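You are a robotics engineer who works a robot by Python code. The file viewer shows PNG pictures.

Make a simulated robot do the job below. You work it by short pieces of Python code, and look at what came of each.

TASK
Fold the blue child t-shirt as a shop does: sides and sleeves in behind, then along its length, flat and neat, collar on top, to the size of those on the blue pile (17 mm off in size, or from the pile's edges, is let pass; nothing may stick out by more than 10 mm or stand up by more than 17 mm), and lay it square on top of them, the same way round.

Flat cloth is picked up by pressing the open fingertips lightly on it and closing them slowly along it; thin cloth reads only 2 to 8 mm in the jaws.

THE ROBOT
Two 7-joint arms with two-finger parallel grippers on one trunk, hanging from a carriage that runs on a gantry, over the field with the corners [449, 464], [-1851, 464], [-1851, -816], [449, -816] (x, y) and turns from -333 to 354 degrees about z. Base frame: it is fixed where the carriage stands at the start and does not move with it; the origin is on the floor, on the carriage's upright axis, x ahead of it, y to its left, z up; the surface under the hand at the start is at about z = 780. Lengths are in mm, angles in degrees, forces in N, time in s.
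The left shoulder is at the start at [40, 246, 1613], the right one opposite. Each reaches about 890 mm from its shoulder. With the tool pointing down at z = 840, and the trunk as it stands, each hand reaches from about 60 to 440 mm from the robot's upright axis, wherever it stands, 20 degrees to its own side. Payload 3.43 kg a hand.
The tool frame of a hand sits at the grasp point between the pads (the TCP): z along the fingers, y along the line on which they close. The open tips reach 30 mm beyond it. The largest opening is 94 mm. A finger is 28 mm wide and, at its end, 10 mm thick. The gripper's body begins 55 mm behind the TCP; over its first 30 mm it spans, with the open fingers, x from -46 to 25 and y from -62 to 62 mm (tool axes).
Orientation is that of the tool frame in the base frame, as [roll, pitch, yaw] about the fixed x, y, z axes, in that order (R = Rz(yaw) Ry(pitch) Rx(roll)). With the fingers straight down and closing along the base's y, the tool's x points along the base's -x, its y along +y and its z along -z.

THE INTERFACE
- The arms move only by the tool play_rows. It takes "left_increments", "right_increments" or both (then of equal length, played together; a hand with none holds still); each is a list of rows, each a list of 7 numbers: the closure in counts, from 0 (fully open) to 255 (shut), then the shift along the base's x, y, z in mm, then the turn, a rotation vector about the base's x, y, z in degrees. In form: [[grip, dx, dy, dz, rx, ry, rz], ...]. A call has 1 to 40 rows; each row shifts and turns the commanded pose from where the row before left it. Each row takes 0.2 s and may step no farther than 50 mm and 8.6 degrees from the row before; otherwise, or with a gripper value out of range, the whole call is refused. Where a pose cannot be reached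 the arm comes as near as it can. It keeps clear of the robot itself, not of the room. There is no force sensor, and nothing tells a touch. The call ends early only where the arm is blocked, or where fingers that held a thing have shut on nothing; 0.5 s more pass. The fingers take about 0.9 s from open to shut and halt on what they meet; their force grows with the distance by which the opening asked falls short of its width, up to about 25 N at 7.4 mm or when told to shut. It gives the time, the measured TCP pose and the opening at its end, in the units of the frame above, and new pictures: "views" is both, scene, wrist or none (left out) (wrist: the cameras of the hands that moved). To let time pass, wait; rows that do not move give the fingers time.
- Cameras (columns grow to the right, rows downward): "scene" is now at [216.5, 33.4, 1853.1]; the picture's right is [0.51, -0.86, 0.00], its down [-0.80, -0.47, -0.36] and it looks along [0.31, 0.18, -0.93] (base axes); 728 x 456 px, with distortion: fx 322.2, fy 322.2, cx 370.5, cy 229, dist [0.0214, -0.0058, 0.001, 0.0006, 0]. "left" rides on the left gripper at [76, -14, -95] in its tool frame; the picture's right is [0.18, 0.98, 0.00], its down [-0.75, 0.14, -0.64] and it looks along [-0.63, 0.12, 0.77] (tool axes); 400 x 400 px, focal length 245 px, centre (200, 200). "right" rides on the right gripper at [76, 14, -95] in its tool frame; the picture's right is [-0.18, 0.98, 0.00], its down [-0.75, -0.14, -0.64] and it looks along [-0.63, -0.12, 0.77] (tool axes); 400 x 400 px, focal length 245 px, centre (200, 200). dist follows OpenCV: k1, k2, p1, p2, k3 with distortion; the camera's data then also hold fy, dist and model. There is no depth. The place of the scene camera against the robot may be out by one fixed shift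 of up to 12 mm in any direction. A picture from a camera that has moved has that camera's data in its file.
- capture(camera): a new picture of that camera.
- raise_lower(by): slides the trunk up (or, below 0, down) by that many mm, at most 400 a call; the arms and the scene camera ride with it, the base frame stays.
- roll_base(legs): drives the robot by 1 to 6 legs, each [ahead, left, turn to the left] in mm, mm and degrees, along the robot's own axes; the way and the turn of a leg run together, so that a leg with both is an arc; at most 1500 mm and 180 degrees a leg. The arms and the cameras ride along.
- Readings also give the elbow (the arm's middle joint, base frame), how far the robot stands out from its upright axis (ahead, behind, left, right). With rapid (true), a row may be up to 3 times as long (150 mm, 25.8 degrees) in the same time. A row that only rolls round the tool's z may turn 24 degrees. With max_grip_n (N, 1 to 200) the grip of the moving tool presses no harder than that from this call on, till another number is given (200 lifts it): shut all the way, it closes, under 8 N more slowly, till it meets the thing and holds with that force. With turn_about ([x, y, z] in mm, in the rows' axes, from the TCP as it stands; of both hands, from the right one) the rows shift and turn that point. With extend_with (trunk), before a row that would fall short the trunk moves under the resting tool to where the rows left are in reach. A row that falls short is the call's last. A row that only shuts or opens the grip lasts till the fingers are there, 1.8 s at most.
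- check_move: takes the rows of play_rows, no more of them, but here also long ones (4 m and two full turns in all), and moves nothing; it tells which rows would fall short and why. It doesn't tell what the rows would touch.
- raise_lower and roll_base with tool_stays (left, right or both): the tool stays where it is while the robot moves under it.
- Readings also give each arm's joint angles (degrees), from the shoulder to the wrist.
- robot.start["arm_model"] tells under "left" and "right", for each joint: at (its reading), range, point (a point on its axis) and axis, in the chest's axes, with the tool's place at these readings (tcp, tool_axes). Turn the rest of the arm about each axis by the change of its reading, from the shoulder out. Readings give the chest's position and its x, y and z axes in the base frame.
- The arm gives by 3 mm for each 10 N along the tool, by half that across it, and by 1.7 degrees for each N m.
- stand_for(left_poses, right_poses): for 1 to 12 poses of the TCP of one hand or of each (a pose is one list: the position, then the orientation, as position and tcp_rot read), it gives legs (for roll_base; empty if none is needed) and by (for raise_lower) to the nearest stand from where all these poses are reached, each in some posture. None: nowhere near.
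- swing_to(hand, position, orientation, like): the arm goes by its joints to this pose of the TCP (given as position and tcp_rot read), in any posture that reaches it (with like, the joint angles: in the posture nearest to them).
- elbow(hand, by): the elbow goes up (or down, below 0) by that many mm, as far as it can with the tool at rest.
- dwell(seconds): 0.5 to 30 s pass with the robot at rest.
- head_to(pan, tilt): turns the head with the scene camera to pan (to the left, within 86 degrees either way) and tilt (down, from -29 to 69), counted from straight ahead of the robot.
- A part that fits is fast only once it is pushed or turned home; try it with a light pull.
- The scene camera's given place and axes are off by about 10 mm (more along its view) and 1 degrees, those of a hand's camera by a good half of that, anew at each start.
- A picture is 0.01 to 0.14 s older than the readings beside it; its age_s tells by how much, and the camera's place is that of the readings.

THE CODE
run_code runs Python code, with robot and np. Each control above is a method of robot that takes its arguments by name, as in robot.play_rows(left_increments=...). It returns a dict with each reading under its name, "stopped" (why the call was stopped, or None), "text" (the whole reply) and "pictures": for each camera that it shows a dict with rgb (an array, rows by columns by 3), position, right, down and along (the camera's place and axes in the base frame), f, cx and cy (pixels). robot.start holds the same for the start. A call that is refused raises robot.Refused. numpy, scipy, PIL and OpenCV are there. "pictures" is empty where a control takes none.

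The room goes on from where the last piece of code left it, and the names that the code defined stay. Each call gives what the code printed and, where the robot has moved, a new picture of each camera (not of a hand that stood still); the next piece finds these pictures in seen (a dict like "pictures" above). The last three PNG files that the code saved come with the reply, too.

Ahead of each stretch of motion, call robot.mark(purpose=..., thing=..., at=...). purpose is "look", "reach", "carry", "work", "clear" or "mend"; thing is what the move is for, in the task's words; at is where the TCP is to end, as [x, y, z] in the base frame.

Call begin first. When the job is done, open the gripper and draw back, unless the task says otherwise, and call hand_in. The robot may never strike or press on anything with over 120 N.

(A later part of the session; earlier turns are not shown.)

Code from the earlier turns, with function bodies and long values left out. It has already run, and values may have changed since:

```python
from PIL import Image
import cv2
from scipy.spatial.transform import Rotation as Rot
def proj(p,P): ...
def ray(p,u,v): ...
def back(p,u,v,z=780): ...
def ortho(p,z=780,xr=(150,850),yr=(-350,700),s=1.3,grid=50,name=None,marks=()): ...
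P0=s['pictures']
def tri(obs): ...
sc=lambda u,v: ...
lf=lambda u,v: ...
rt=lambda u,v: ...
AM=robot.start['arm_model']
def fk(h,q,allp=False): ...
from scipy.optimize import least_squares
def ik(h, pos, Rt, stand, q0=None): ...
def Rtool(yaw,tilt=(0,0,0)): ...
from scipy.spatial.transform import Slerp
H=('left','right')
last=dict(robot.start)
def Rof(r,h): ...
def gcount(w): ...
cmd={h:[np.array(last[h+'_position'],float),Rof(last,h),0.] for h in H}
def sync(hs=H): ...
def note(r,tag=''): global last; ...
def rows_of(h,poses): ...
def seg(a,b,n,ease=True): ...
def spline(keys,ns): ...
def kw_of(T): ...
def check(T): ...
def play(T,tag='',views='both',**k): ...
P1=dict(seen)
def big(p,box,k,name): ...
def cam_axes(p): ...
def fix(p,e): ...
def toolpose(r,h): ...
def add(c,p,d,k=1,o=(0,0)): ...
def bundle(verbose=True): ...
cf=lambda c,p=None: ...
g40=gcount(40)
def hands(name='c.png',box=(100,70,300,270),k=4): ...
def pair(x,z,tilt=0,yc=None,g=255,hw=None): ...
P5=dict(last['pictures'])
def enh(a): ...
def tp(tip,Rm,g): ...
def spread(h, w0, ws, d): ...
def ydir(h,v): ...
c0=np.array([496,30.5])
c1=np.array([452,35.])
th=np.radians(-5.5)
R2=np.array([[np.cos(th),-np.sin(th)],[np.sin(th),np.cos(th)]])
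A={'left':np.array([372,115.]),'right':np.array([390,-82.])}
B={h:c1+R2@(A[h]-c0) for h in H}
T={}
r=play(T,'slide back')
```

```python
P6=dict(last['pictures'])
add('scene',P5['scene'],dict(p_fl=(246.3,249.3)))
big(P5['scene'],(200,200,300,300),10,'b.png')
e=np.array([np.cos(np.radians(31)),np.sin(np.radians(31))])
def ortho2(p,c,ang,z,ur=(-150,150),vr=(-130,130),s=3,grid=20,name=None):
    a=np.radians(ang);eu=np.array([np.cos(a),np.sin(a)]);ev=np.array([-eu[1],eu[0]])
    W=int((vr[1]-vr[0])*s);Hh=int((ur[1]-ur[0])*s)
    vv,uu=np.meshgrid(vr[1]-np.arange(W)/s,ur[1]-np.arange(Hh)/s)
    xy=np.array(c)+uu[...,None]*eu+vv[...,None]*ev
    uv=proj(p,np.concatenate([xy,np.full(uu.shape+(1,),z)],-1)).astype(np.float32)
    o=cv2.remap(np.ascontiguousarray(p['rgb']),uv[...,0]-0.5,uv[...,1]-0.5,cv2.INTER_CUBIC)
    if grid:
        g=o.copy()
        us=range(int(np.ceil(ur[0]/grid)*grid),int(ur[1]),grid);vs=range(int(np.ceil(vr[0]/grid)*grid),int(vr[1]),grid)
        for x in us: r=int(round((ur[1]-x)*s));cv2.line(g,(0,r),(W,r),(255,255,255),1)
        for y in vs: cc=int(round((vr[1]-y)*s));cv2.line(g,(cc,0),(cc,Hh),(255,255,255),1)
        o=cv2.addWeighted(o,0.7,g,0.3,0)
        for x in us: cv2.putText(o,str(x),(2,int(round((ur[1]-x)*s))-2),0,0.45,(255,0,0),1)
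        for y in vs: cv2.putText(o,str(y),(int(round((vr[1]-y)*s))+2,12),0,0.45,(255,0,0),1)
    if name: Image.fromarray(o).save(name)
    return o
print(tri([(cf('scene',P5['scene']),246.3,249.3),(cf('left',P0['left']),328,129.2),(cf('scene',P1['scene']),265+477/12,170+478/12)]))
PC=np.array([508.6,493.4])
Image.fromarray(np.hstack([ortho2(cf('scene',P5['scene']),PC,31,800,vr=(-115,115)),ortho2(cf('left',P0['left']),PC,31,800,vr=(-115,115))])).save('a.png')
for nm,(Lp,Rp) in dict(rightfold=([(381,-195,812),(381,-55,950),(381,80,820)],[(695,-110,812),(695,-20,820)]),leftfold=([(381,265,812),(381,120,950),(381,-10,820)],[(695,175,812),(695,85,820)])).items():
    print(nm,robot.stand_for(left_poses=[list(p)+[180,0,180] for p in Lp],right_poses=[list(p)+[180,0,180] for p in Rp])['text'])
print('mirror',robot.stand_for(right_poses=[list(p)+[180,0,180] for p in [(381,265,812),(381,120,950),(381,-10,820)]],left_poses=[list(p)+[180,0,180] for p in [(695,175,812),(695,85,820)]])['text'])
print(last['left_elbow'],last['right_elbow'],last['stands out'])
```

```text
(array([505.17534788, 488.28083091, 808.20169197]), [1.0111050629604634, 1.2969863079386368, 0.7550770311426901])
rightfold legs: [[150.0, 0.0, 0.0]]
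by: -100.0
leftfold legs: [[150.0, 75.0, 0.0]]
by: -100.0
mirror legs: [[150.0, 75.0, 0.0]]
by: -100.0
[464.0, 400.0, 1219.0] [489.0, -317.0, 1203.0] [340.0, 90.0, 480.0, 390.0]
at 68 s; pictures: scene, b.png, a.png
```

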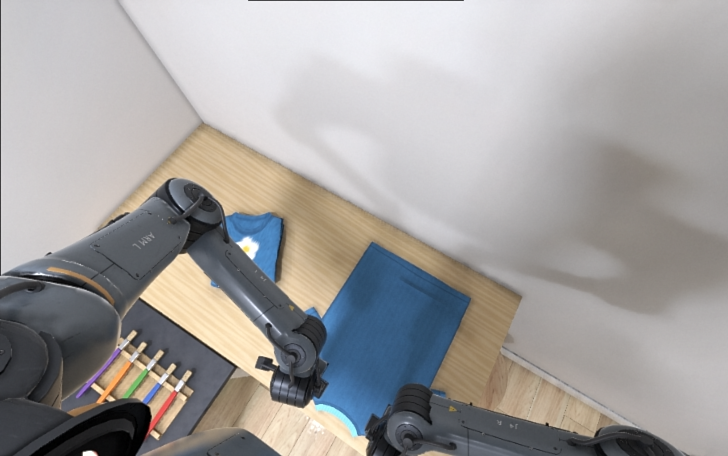

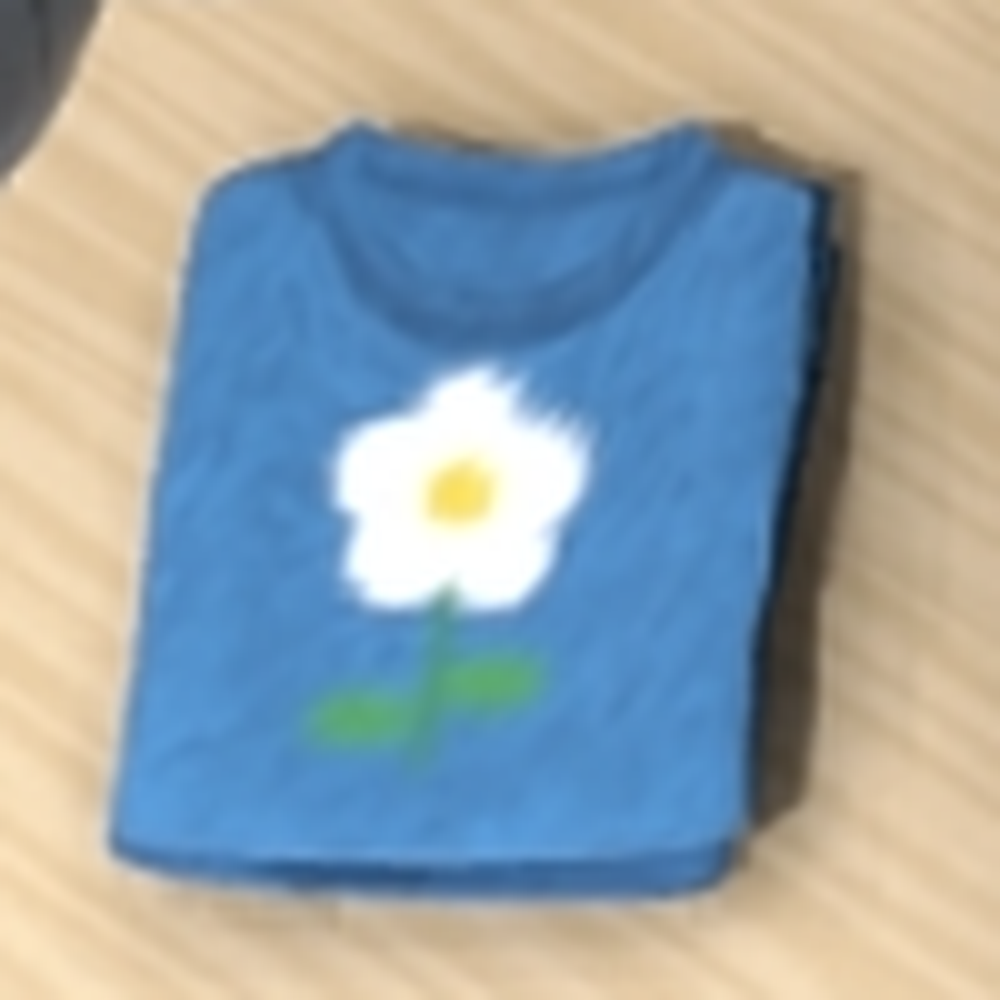

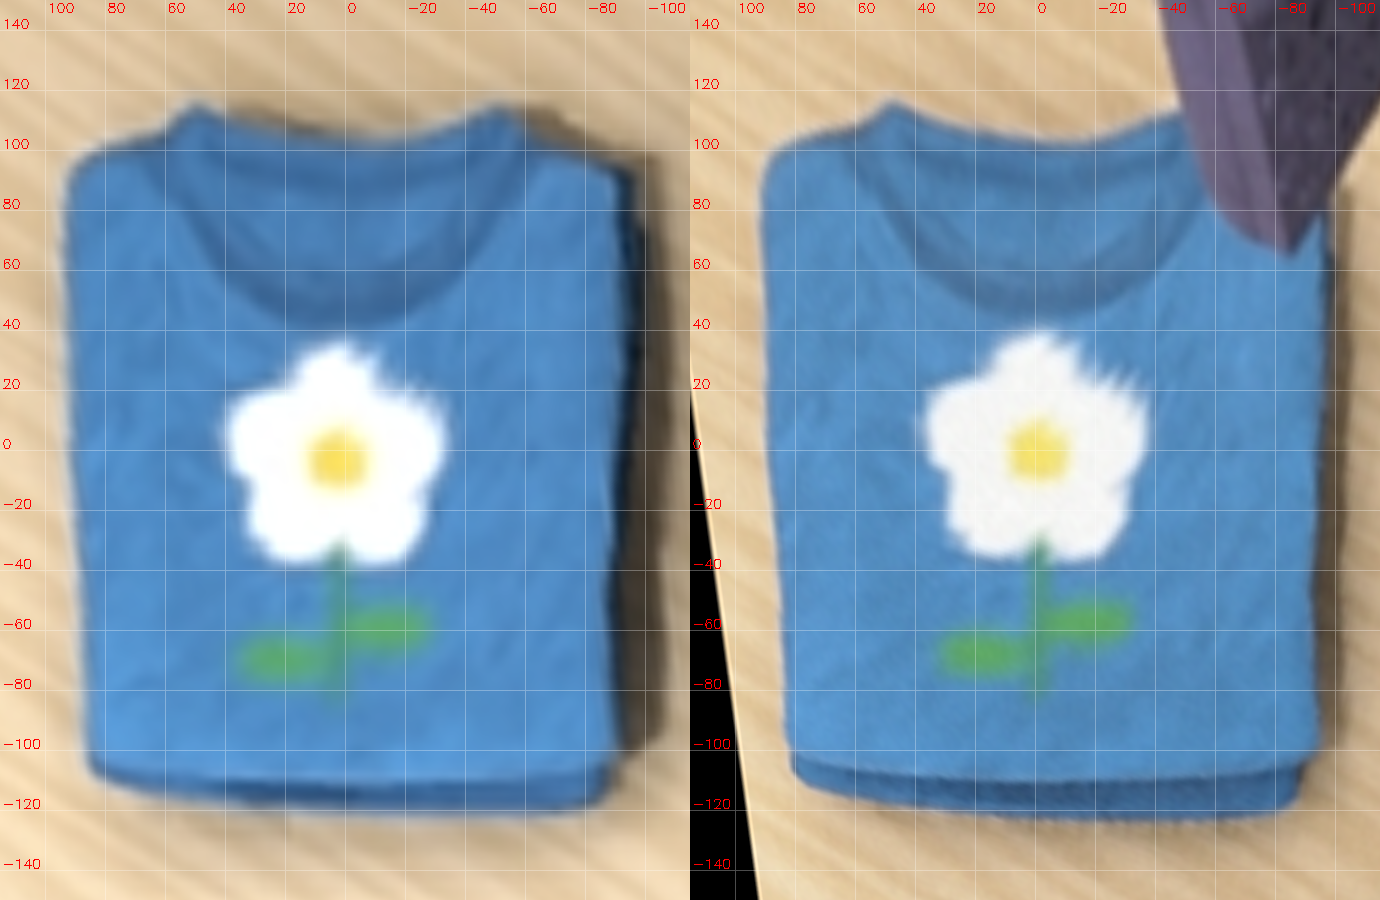

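```python
def ik2(h,pos,Rt,stand,q0):
    Rb=Rot.from_euler('z',stand[2],degrees=True).as_matrix();o=np.array([stand[0],stand[1],stand[3]])
    p=Rb.T@(np.array(pos)-o);Rr=Rb.T@Rt
    lo,hi=np.array(AM[h]['range']).T
    q0=np.clip(np.array(q0,float),lo+3.1,hi-3.1)
    def f(q):
        a,b=fk(h,q);m=np.minimum(q-lo,hi-q)
        return np.r_[a-p,Rot.from_matrix(b@Rr.T).as_rotvec()*300,0.01*(q-q0),0.05*np.maximum(0,15-m)]
    r=least_squares(f,q0,bounds=(lo+3,hi-3),max_nfev=40)
    e=f(r.x);pos_,_,pts=fk(h,r.x,True);pts=np.vstack([pts[[1,3,5]],pos_])@Rb.T+o
    return r.x,np.linalg.norm(e[:6]),pts
def chain(pts): return np.vstack([np.linspace(pts[i],pts[i+1],12) for i in range(len(pts)-1)])
def trial(stand,Ls,Rs,verbose=False):
    q={h:last[h+'_joint angles'] for h in H};worst=0;dm=1e9;xm=0;tr=1e9
    for Lp,Rp in zip(Ls,Rs):
        pt={}
        for h,(p,Rm) in (('left',Lp),('right',Rp)):
            q[h],e,pt[h]=ik2(h,p,Rm,stand,q[h]);worst=max(worst,e);xm=max(xm,pt[h][1,0])
            ax=np.array([[stand[0],stand[1],stand[3]-z] for z in range(0,200,25)])
            tr=min(tr,np.linalg.norm(chain(pt[h])[:,None]-ax[None],axis=2).min())
        dm=min(dm,np.linalg.norm(chain(pt['left'])[:,None]-chain(pt['right'])[None],axis=2).min())
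        if verbose: print('   ',q['left'].round(0),pt['left'][1].round(0),q['right'].round(0),pt['right'][1].round(0))
    print(stand,'err',round(worst,1),'arm gap',round(dm),'elbow x max',round(xm),'trunk gap',round(tr))
R180=Rtool(180)
RF=([(p,R180) for p in [(381,-195,812),(381,-55,950),(381,80,820)]],[(p,R180) for p in [(695,-110,812),(695,-55,850),(695,-20,820)]])
LF=([(p,R180) for p in [(381,265,812),(381,120,950),(381,-10,820)]],[(p,R180) for p in [(695,175,812),(695,120,850),(695,85,820)]])
for st in [(233,2,0,1453),(233,-150,0,1453),(233,-150,20,1453),(250,-150,35,1453),(280,-100,35,1453),(280,-60,35,1453),(300,-100,45,1453),(300,-60,50,1400)]:
    print('R',end='');trial(st,*RF);print('L',end='');trial(st,*LF)
```

```text
R(233, 2, 0, 1453) err 0.0 arm gap 249 elbow x max 531 trunk gap 183
L(233, 2, 0, 1453) err 54.4 arm gap 210 elbow x max 472 trunk gap 221
R(233, -150, 0, 1453) err 25.0 arm gap 228 elbow x max 492 trunk gap 220
L(233, -150, 0, 1453) err 155.8 arm gap 224 elbow x max 455 trunk gap 216
R(233, -150, 20, 1453) err 12.6 arm gap 284 elbow x max 597 trunk gap 234
L(233, -150, 20, 1453) err 80.0 arm gap 250 elbow x max 517 trunk gap 229
R(250, -150, 35, 1453) err 0.0 arm gap 310 elbow x max 666 trunk gap 194
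L(250, -150, 35, 1453) err 23.0 arm gap 231 elbow x max 550 trunk gap 238
R(280, -100, 35, 1453) err 0.0 arm gap 314 elbow x max 692 trunk gap 169
L(280, -100, 35, 1453) err 0.0 arm gap 302 elbow x max 644 trunk gap 247
R(280, -60, 35, 1453) err 0.0 arm gap 314 elbow x max 696 trunk gap 158
L(280, -60, 35, 1453) err 0.0 arm gap 305 elbow x max 655 trunk gap 248
R(300, -100, 45, 1453) err 0.0 arm gap 314 elbow x max 747 trunk gap 160
L(300, -100, 45, 1453) err 0.0 arm gap 314 elbow x max 682 trunk gap 249
R(300, -60, 50, 1400) err 0.0 arm gap 314 elbow x max 765 trunk gap 108
L(300, -60, 50, 1400) err 7.6 arm gap 316 elbow x max 721 trunk gap 215
at 68 s; pictures: none, as the robot has not moved
```

```python
g28=gcount(28)
def far_near(keysL,keysR):
    return {'left':keysL,'right':keysR}
kL=[(np.array(p,float),R180,g28) for p in [(370,-20,880),(386,-193,850),(386,-193,811),(386,-140,900),(386,-55,935),(386,40,890),(386,80,820)]]
kR=[(np.array(p,float),R180,g28) for p in [(600,-100,880),(694,-110,850),(694,-110,811),(694,-85,840),(694,-55,848),(694,-30,836),(694,-20,820)]]
check({'left':kL,'right':kR})
m=lambda k:[(np.array([p[0],67-p[1],p[2]]),Rm,g) for p,Rm,g in k]
check({'right':m(kL),'left':m(kR)})
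```

```text
left_increments 7 max step 176.3 90.0
right_increments 7 max step 266.8 90.0
left hand would fall short: row 2, 3, 4 (row 2: the arm would meet the robot's body; short by 18.0 mm and 0.0 degrees; another posture of the arm reaches the last pose; with extend_with the robot looks for a place from which the rows are in reach)
right_increments 7 max step 176.3 90.0
left_increments 7 max step 266.2 90.0
right hand would fall short: row 2, 3, 4 (row 2: the arm would meet the robot's body; short by 85.0 mm and 0.0 degrees; another posture of the arm reaches the last pose; with extend_with the robot looks for a place from which the rows are in reach)
at 68 s; pictures: scene
```

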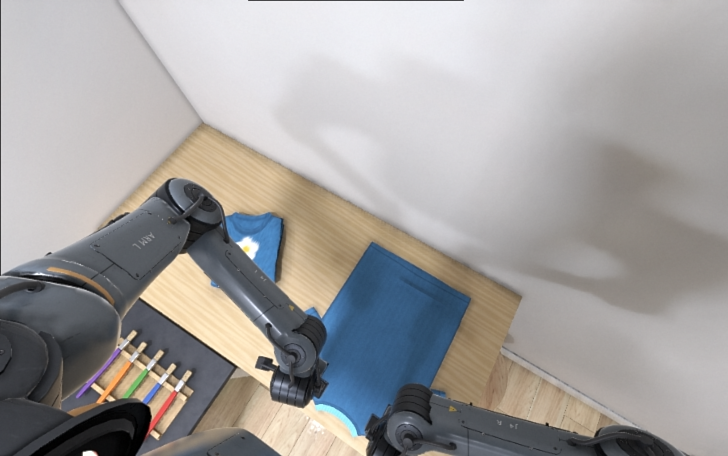

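```python
robot.mark(purpose='reach',thing='right sleeve and hem corner of the blue t-shirt',at=[386.,-193.,850.])
r=robot.roll_base(legs=[[2,-82,8]]);note(r,'roll');sync()
T={'left':spline([tuple(cmd['left']),(np.array([350,-20,875.]),Rtool(135),g28),(np.array([386,-193,848.]),R180,g28)],[6,7]),
   'right':spline([tuple(cmd['right']),(np.array([560,-125,880.]),Rtool(-135),g28),(np.array([694,-110,848.]),R180,g28)],[7,6])}
check(T)
check({'left':kL[1:],'right':kR[1:]})
```

```text
roll t 69.4 stopped None base [236.1, -81.2, 7.8] chest [237.5, -80.0, 1453.0]
   left [324.4, 65.2, 864.9] [-180.0, -0.1, 98.2] w 39.5 q [42.2, 31.8, -118.6, 114.7, -50.1, -58.1, 72.2] cmd [336.7 131.  865. ]
   right [351.4, -130.3, 864.7] [179.9, -0.1, -81.8] w 40.0 q [44.0, 16.3, -119.3, 108.2, -61.9, -54.8, 89.4] cmd [335.7 -66.8 865. ]
left_increments 13 max step 30.9 6.4
right_increments 13 max step 33.7 7.6
every row is in reach
left_increments 6 max step 265.9 81.8
right_increments 6 max step 343.5 98.2
every row is in reach
at 69 s; pictures: scene, right, left
```

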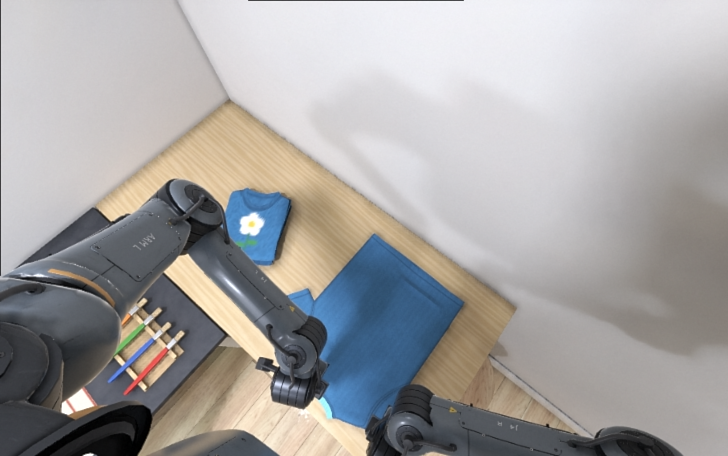

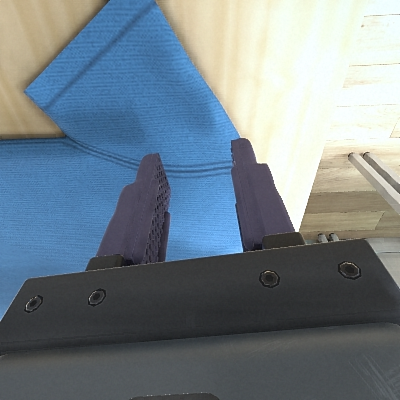

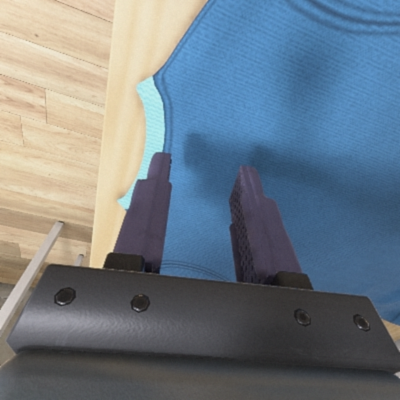

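```python
P7=dict(seen)
r=play(T,'hover right side')
P8=dict(r['pictures'])
a=ortho(cf('left',P8['left']),z=783,xr=(330,500),yr=(-260,-100),s=4,grid=20,marks=[cmd['left'][0]])
b=ortho(cf('right',P8['right']),z=783,xr=(600,770),yr=(-190,-30),s=4,grid=20,marks=[cmd['right'][0]])
Image.fromarray(np.hstack([a,b])).save('b.png')
ortho(cf('scene',r['pictures']['scene']),z=783,xr=(200,820),yr=(-270,350),s=1.6,name='a.png');
print(r['left_elbow'],r['right_elbow'])
```

```text
hover right side t 72.5 stopped None base [236.1, -81.5, 7.8] chest [237.5, -80.4, 1452.8]
   left [385.5, -193.5, 848.2] [179.9, 0.0, 180.0] w 28.5 q [19.8, -6.8, -87.1, 72.7, -65.2, -68.5, 142.7] cmd [ 386. -193.  848.]
   right [694.0, -109.8, 848.3] [-179.9, -0.2, 180.0] w 28.0 q [48.8, 15.0, -84.8, 60.9, -62.8, -30.4, 134.5] cmd [ 694. -110.  848.]
[366.0, 114.0, 1140.0] [571.0, -341.0, 1234.0]
at 72 s; pictures: scene, right, left, b.png, a.png
```

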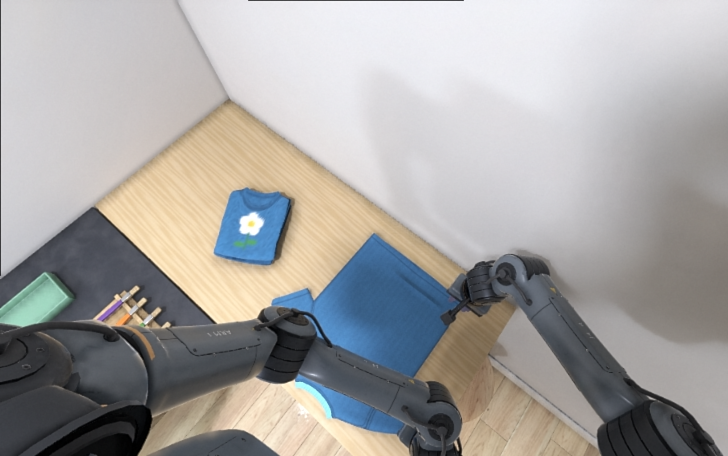

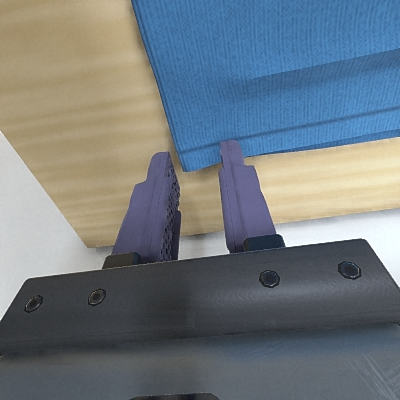

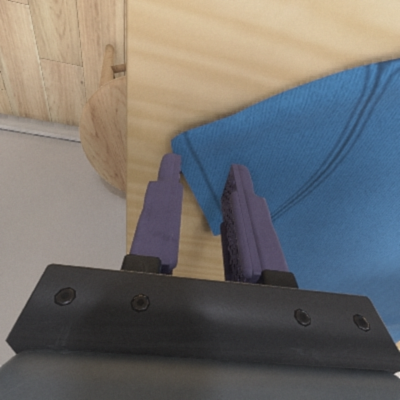

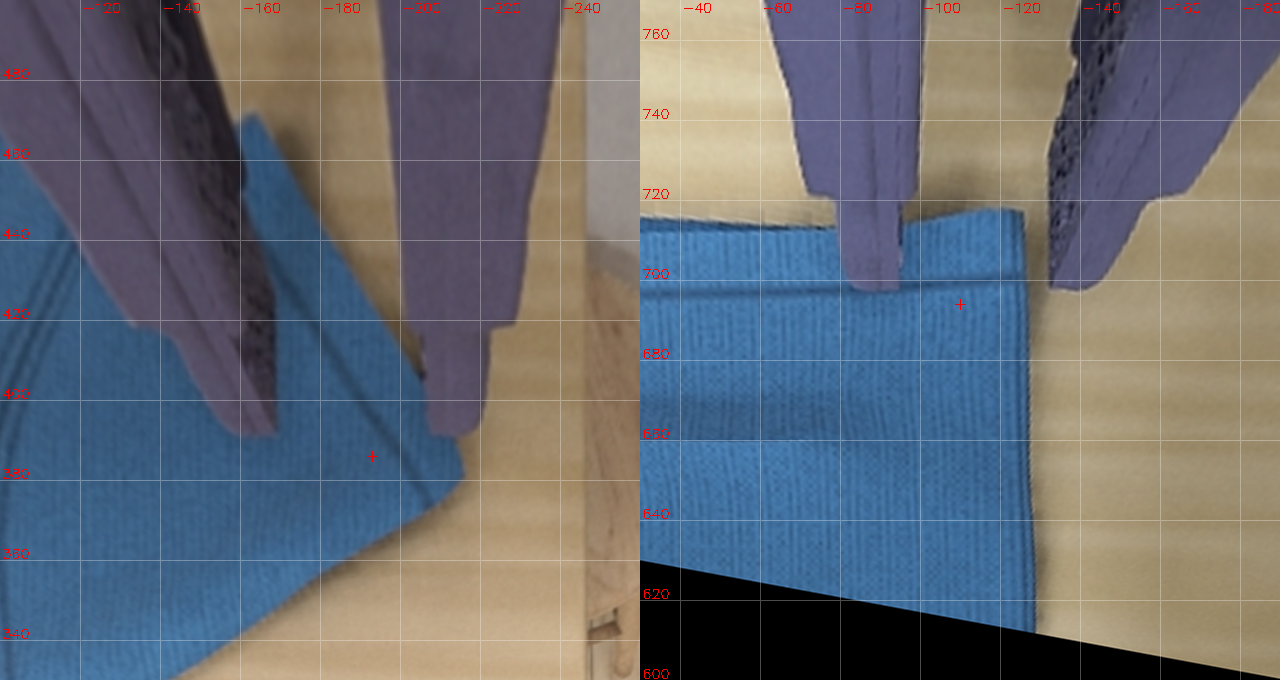

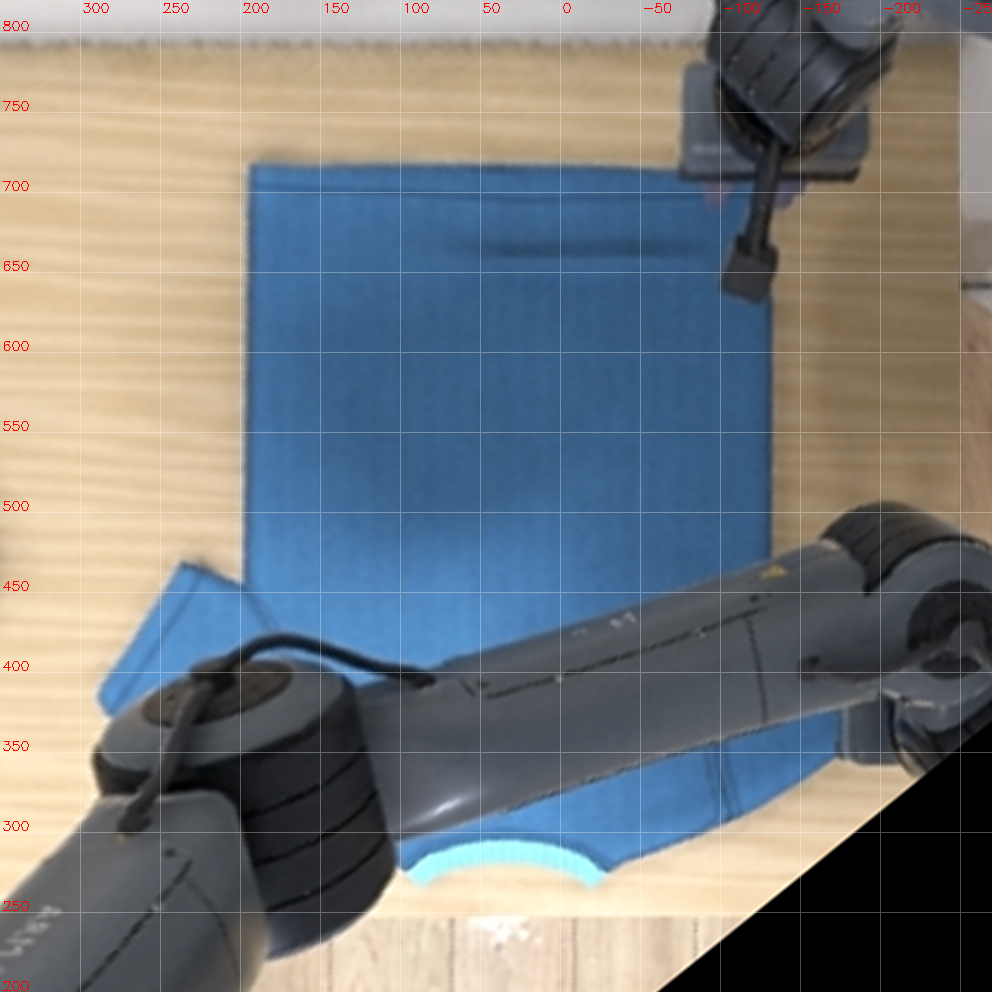

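```python
def pinch(h,xy,Rm,w0,inward,zc=810.3,n1=2):
    # descend on xy, then close about the inner finger
    g0=gcount(w0);xy=np.array(xy,float);d=np.r_[inward,0.]
    out=spline([tuple(cmd[h]),(np.r_[xy,zc+9],Rm,g0),(np.r_[xy,zc],Rm,g0)],[n1,2])
    p=np.r_[xy,zc];out.append((p+[0,0,-0.01],Rm,g0))
    ws=list(np.linspace(w0,13,int(np.ceil((w0-13)/6))+1)[1:])+[0]
    prev=w0
    for w in ws:
        out.append((p+d*(w0-max(prev,4))/2+d*0.3,Rm,gcount(w)));prev=w
    out.append((p+d*(w0-4)/2,Rm,255));out.append((p+d*(w0-4)/2,Rm,255))
    return out
T={'left':pinch('left',(385,-191),R180,28,(0,1)),'right':pinch('right',(697,-108.5),R180,28,(0,1))}
check(T)
robot.mark(purpose='reach',thing='right sleeve and hem corner of the blue t-shirt',at=[385.,-179.,812.])
r=play(T,'pinch right side')
hands()
```

```text
left_increments 11 max step 17.5 0.0
right_increments 11 max step 17.6 0.0
every row is in reach
pinch right side t 75.8 stopped None base [236.1, -81.4, 7.9] chest [237.9, -80.8, 1452.9]
   left [385.7, -181.5, 812.4] [-179.6, 0.1, -180.0] w 2.7 q [22.5, -5.1, -94.2, 69.7, -54.5, -61.6, 137.8] cmd [ 385.  -179.   810.3]
   right [698.9, -98.2, 812.7] [-179.8, 0.0, -179.7] w 4.3 q [47.1, 8.9, -86.2, 48.8, -56.9, -28.1, 127.5] cmd [697.  -96.5 810.3]
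at 76 s; pictures: scene, right, left, c.png
```

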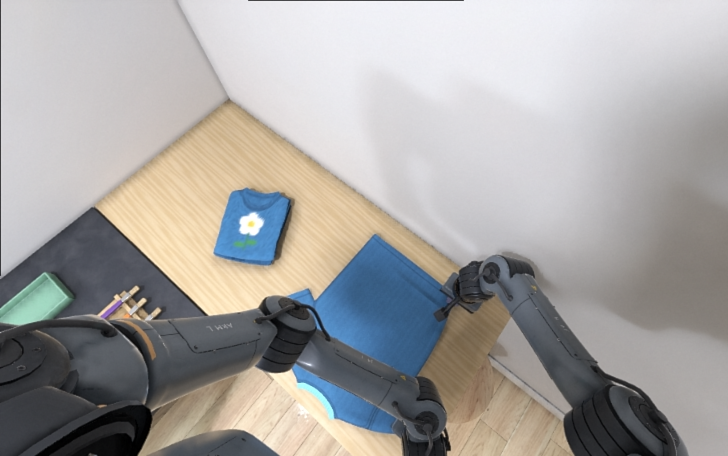

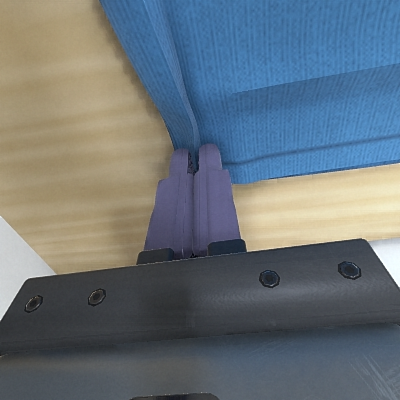

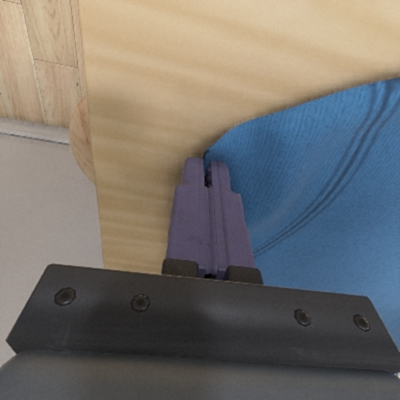

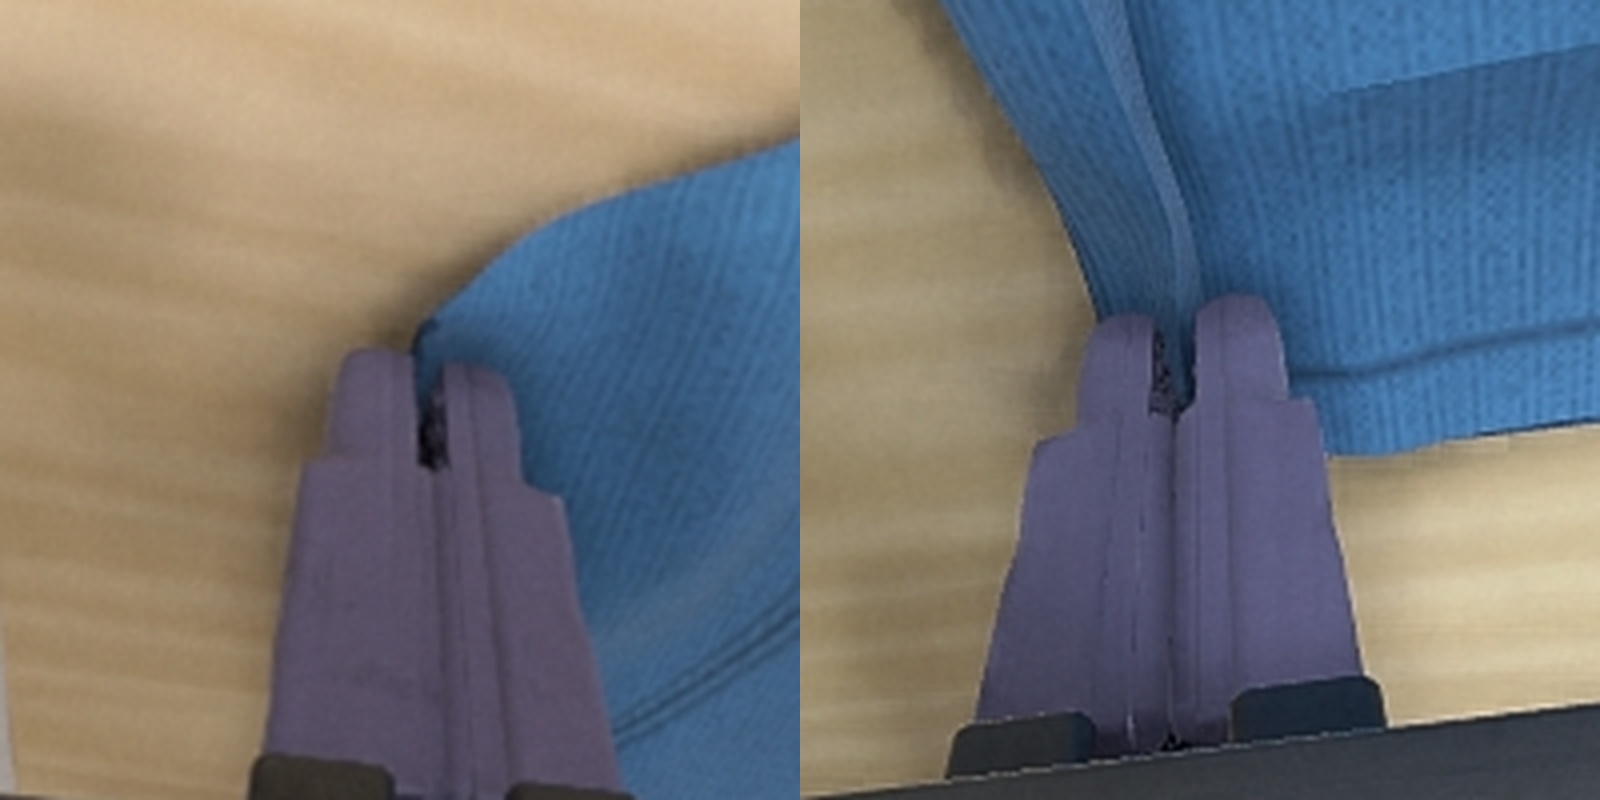

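```python
def foldpath(h,end,peak,n,Rend=None):
    p0=cmd[h][0].copy();p0[2]=max(p0[2],812);end=np.array(end,float);out=[]
    sl=Slerp([0,1],Rot.from_matrix([cmd[h][1],cmd[h][1] if Rend is None else Rend]))
    for i in range(1,n+1):
        t=i/n;u=0.4*t+0.6*(0.5-0.5*np.cos(np.pi*t))
        p=p0+(end-p0)*u;p[2]+=peak*np.sin(np.pi*u)**0.9 if i<n else 0
        out.append((p,sl(u).as_matrix(),255))
    return out
T={'left':foldpath('left',(385,56,822),98,18),'right':foldpath('right',(697,-25,821),28,18)}
check(T)
robot.mark(purpose='work',thing='fold the right side and sleeve of the blue t-shirt in',at=[385.,56.,822.])
r=play(T,'fold right')
ortho(cf('scene',r['pictures']['scene']),z=785,xr=(200,820),yr=(-270,350),s=1.6,name='a.png');hands(box=(40,20,360,270),k=3)
```

```text
left_increments 18 max step 20.6 0.0
right_increments 18 max step 6.4 0.0
every row is in reach
fold right t 80.0 stopped None base [236.1, -81.4, 7.8] chest [237.7, -80.5, 1453.0]
   left [385.0, 55.9, 822.1] [-179.8, 0.0, 180.0] w 2.6 q [3.4, 34.5, -66.7, 102.7, -42.3, -65.5, 102.0] cmd [385.  56. 822.]
   right [697.3, -24.9, 821.6] [-179.8, -0.2, -179.7] w 4.3 q [49.1, -4.5, -87.2, 34.1, -57.1, -26.1, 127.3] cmd [697. -25. 821.]
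at 80 s; pictures: scene, right, left, a.png, c.png
```

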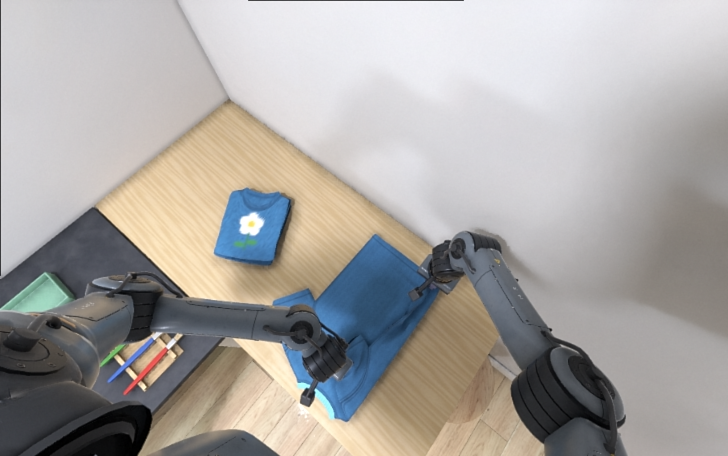

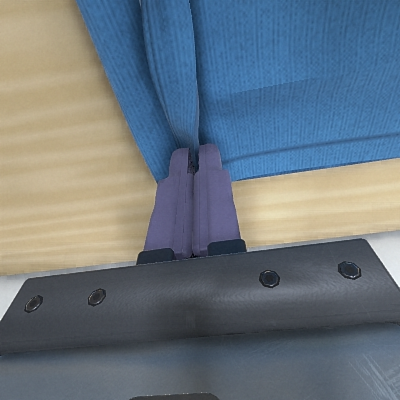

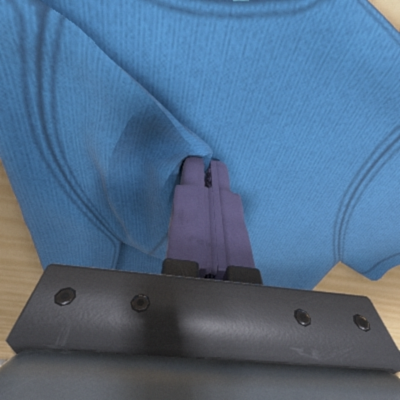

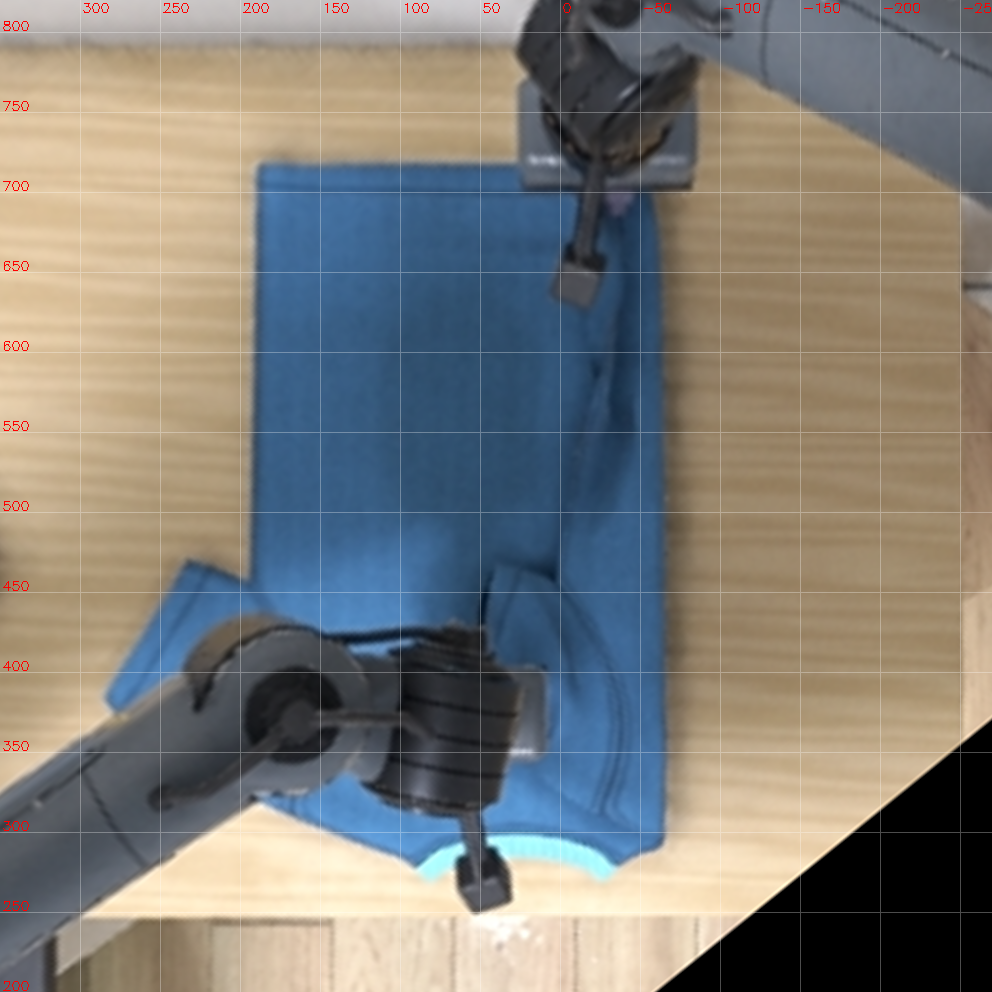

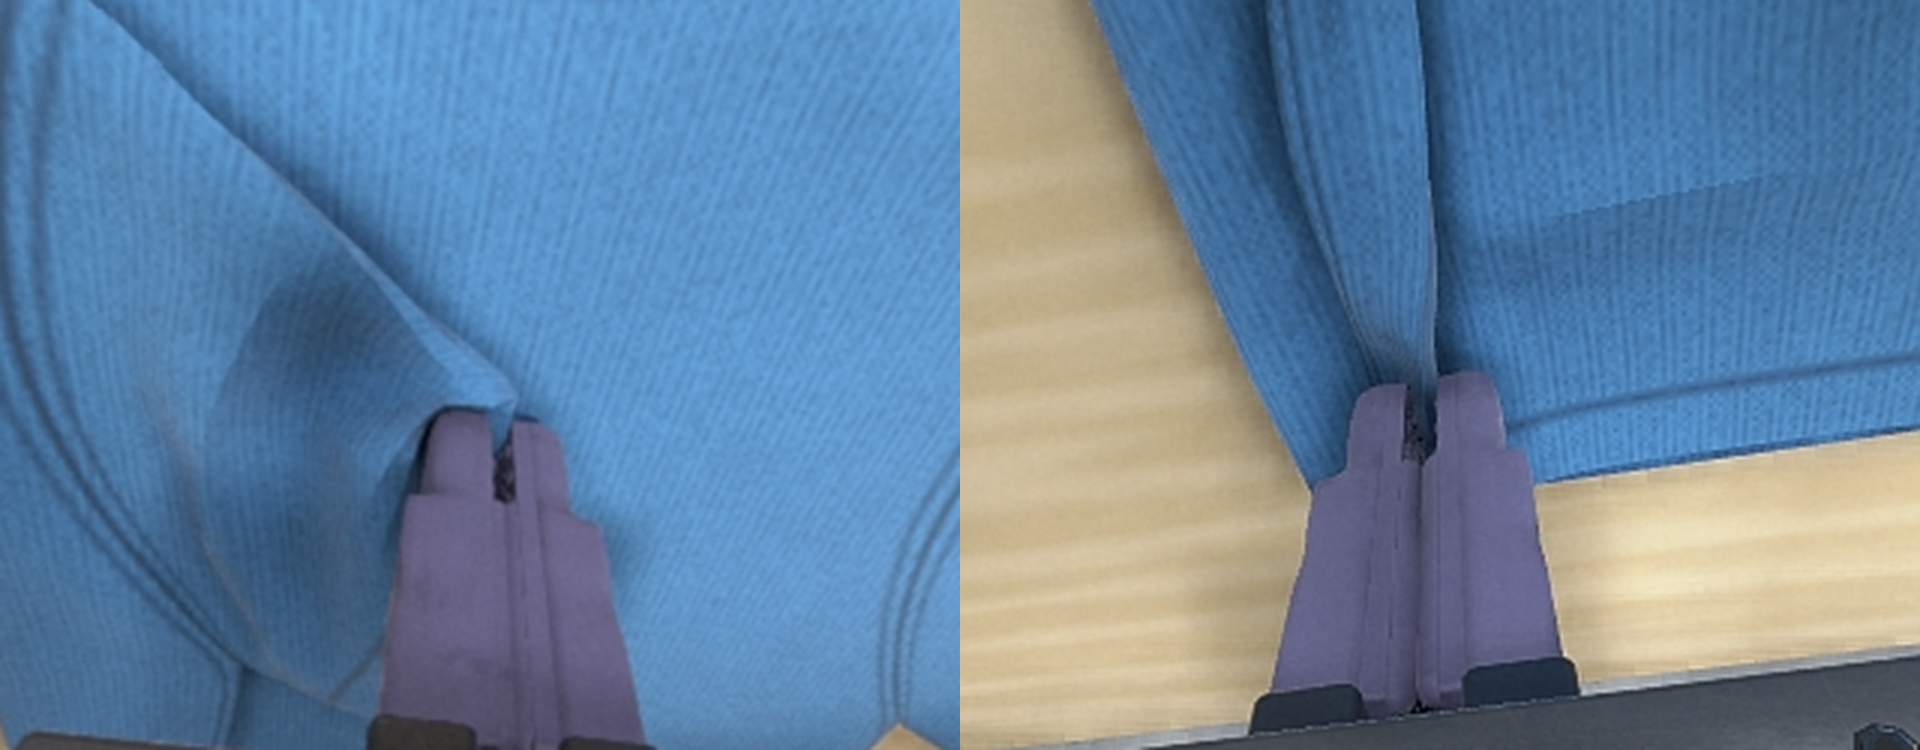

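```python
T={}
for h,dy in (('left',6),('right',2)):
    p,Rm,_=cmd[h];p=p+[0,dy,0]
    T[h]=[(p,Rm,255),(p+[0,1,1],Rm,gcount(16)),(p+[0,4,3],Rm,gcount(34)),(p+[0,10,8],Rm,gcount(34)),(p+[0,14,22],Rm,gcount(34)),(p+[0,15,42],Rm,gcount(34))]
check(T)
robot.mark(purpose='clear',thing='right side of the blue t-shirt',at=[385.,77.,864.])
r=play(T,'release right')
Image.fromarray(enh(ortho(cf('scene',r['pictures']['scene']),z=785,xr=(230,760),yr=(-120,320),s=2.2))).save('a.png');hands(box=(40,20,360,270),k=3)
```

```text
left_increments 6 max step 20.0 0.0
right_increments 6 max step 20.0 0.0
every row is in reach
release right t 82.1 stopped None base [236.1, -81.4, 7.9] chest [237.6, -80.4, 1452.8]
   left [384.8, 76.8, 864.0] [-179.8, 0.1, 180.0] w 33.4 q [-0.7, 36.7, -57.0, 110.9, -58.6, -68.2, 111.6] cmd [385.  77. 864.]
   right [697.2, -8.7, 863.2] [-179.8, -0.1, 180.0] w 34.2 q [51.3, -2.3, -84.0, 43.1, -64.0, -30.4, 134.1] cmd [697.  -8. 863.]
at 82 s; pictures: scene, right, left, a.png, c.png
```

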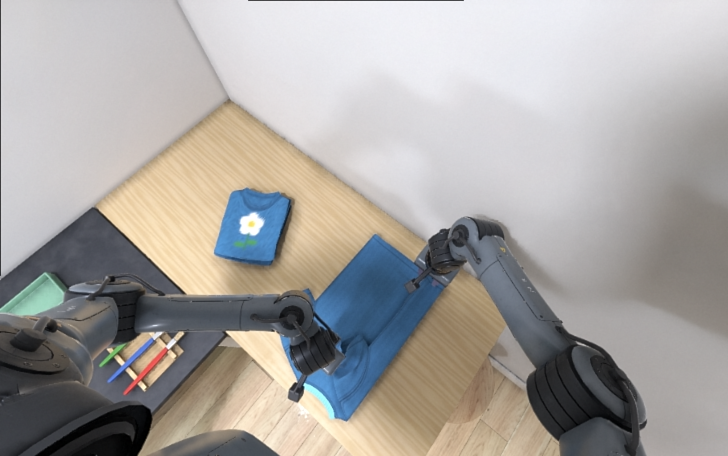

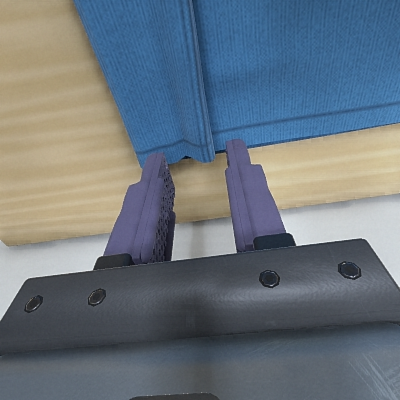

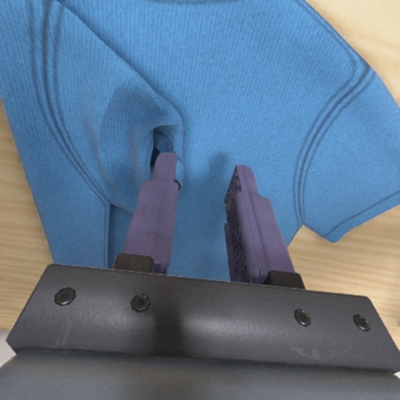

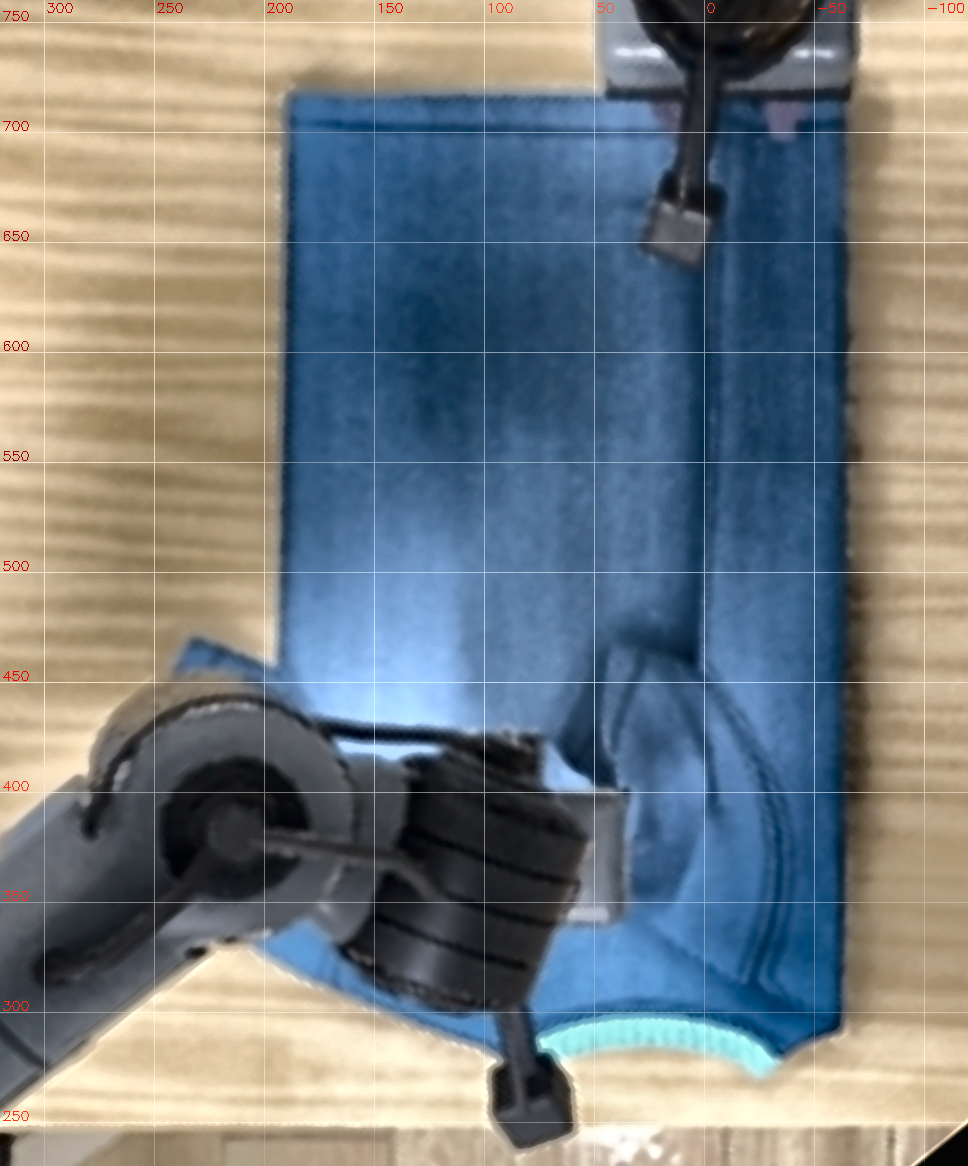

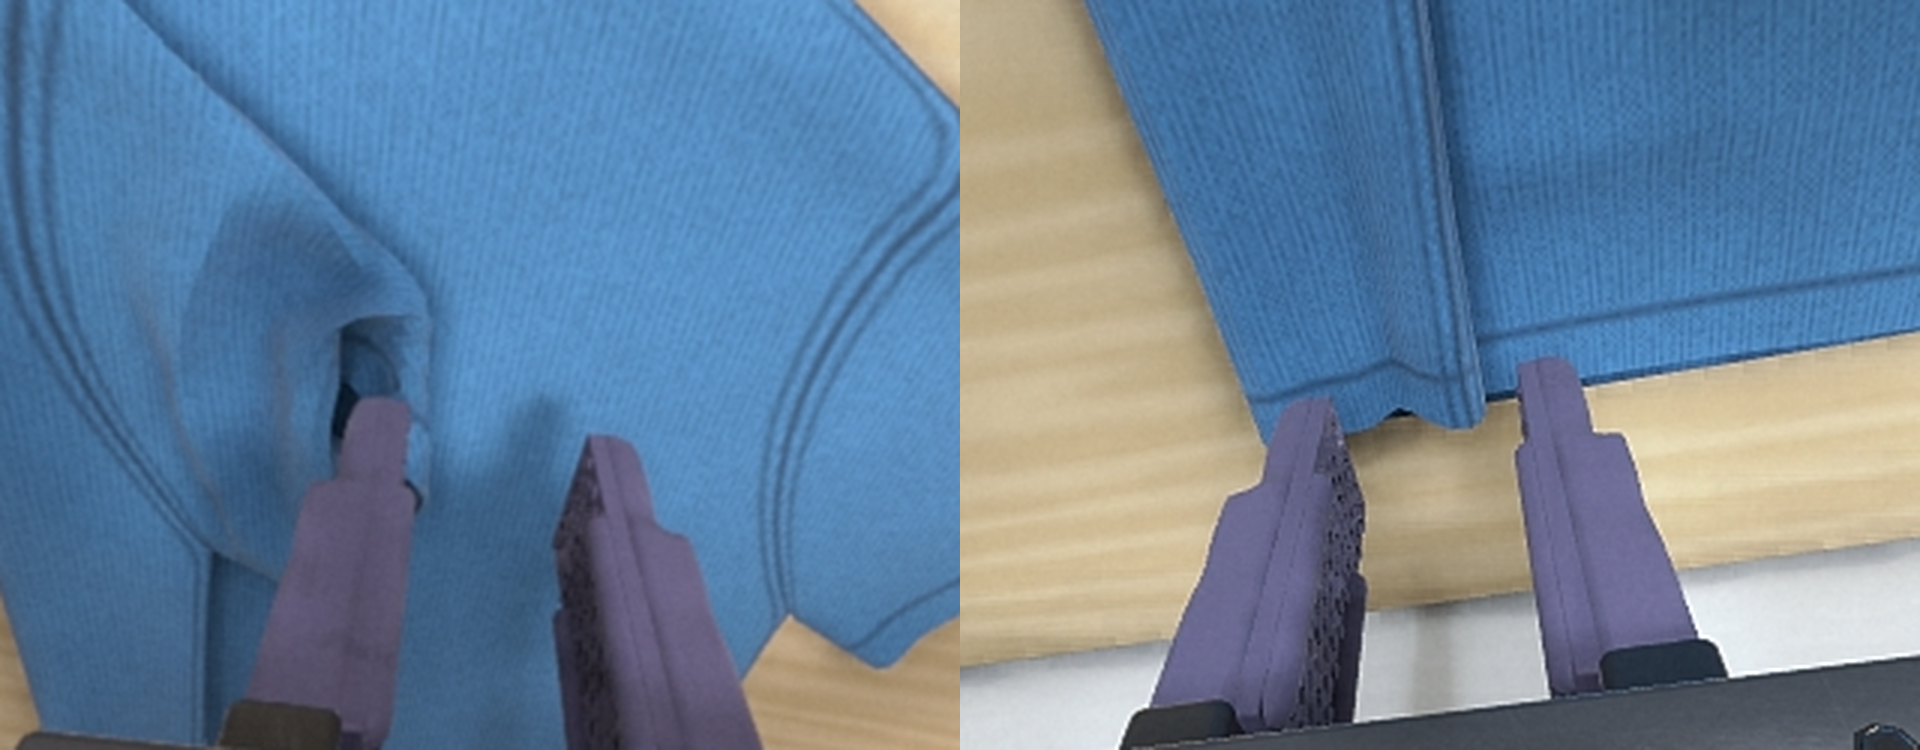

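```python
P9=dict(last['pictures'])
Image.fromarray(enh(np.array(Image.fromarray(P9['left']['rgb']).crop((60,60,240,260)).resize((1080,1200),Image.LANCZOS)))).save('a.png')
Image.fromarray(enh(ortho(cf('left',P9['left']),z=790,xr=(300,500),yr=(-80,130),s=5,grid=20))).save('b.png')
Image.fromarray(enh(np.array(Image.fromarray(P9['scene']['rgb']).crop((300,310,400,430)).resize((900,1080),Image.LANCZOS)))).save('c.png')
```

```text
at 82 s; pictures: a.png, b.png, c.png
```

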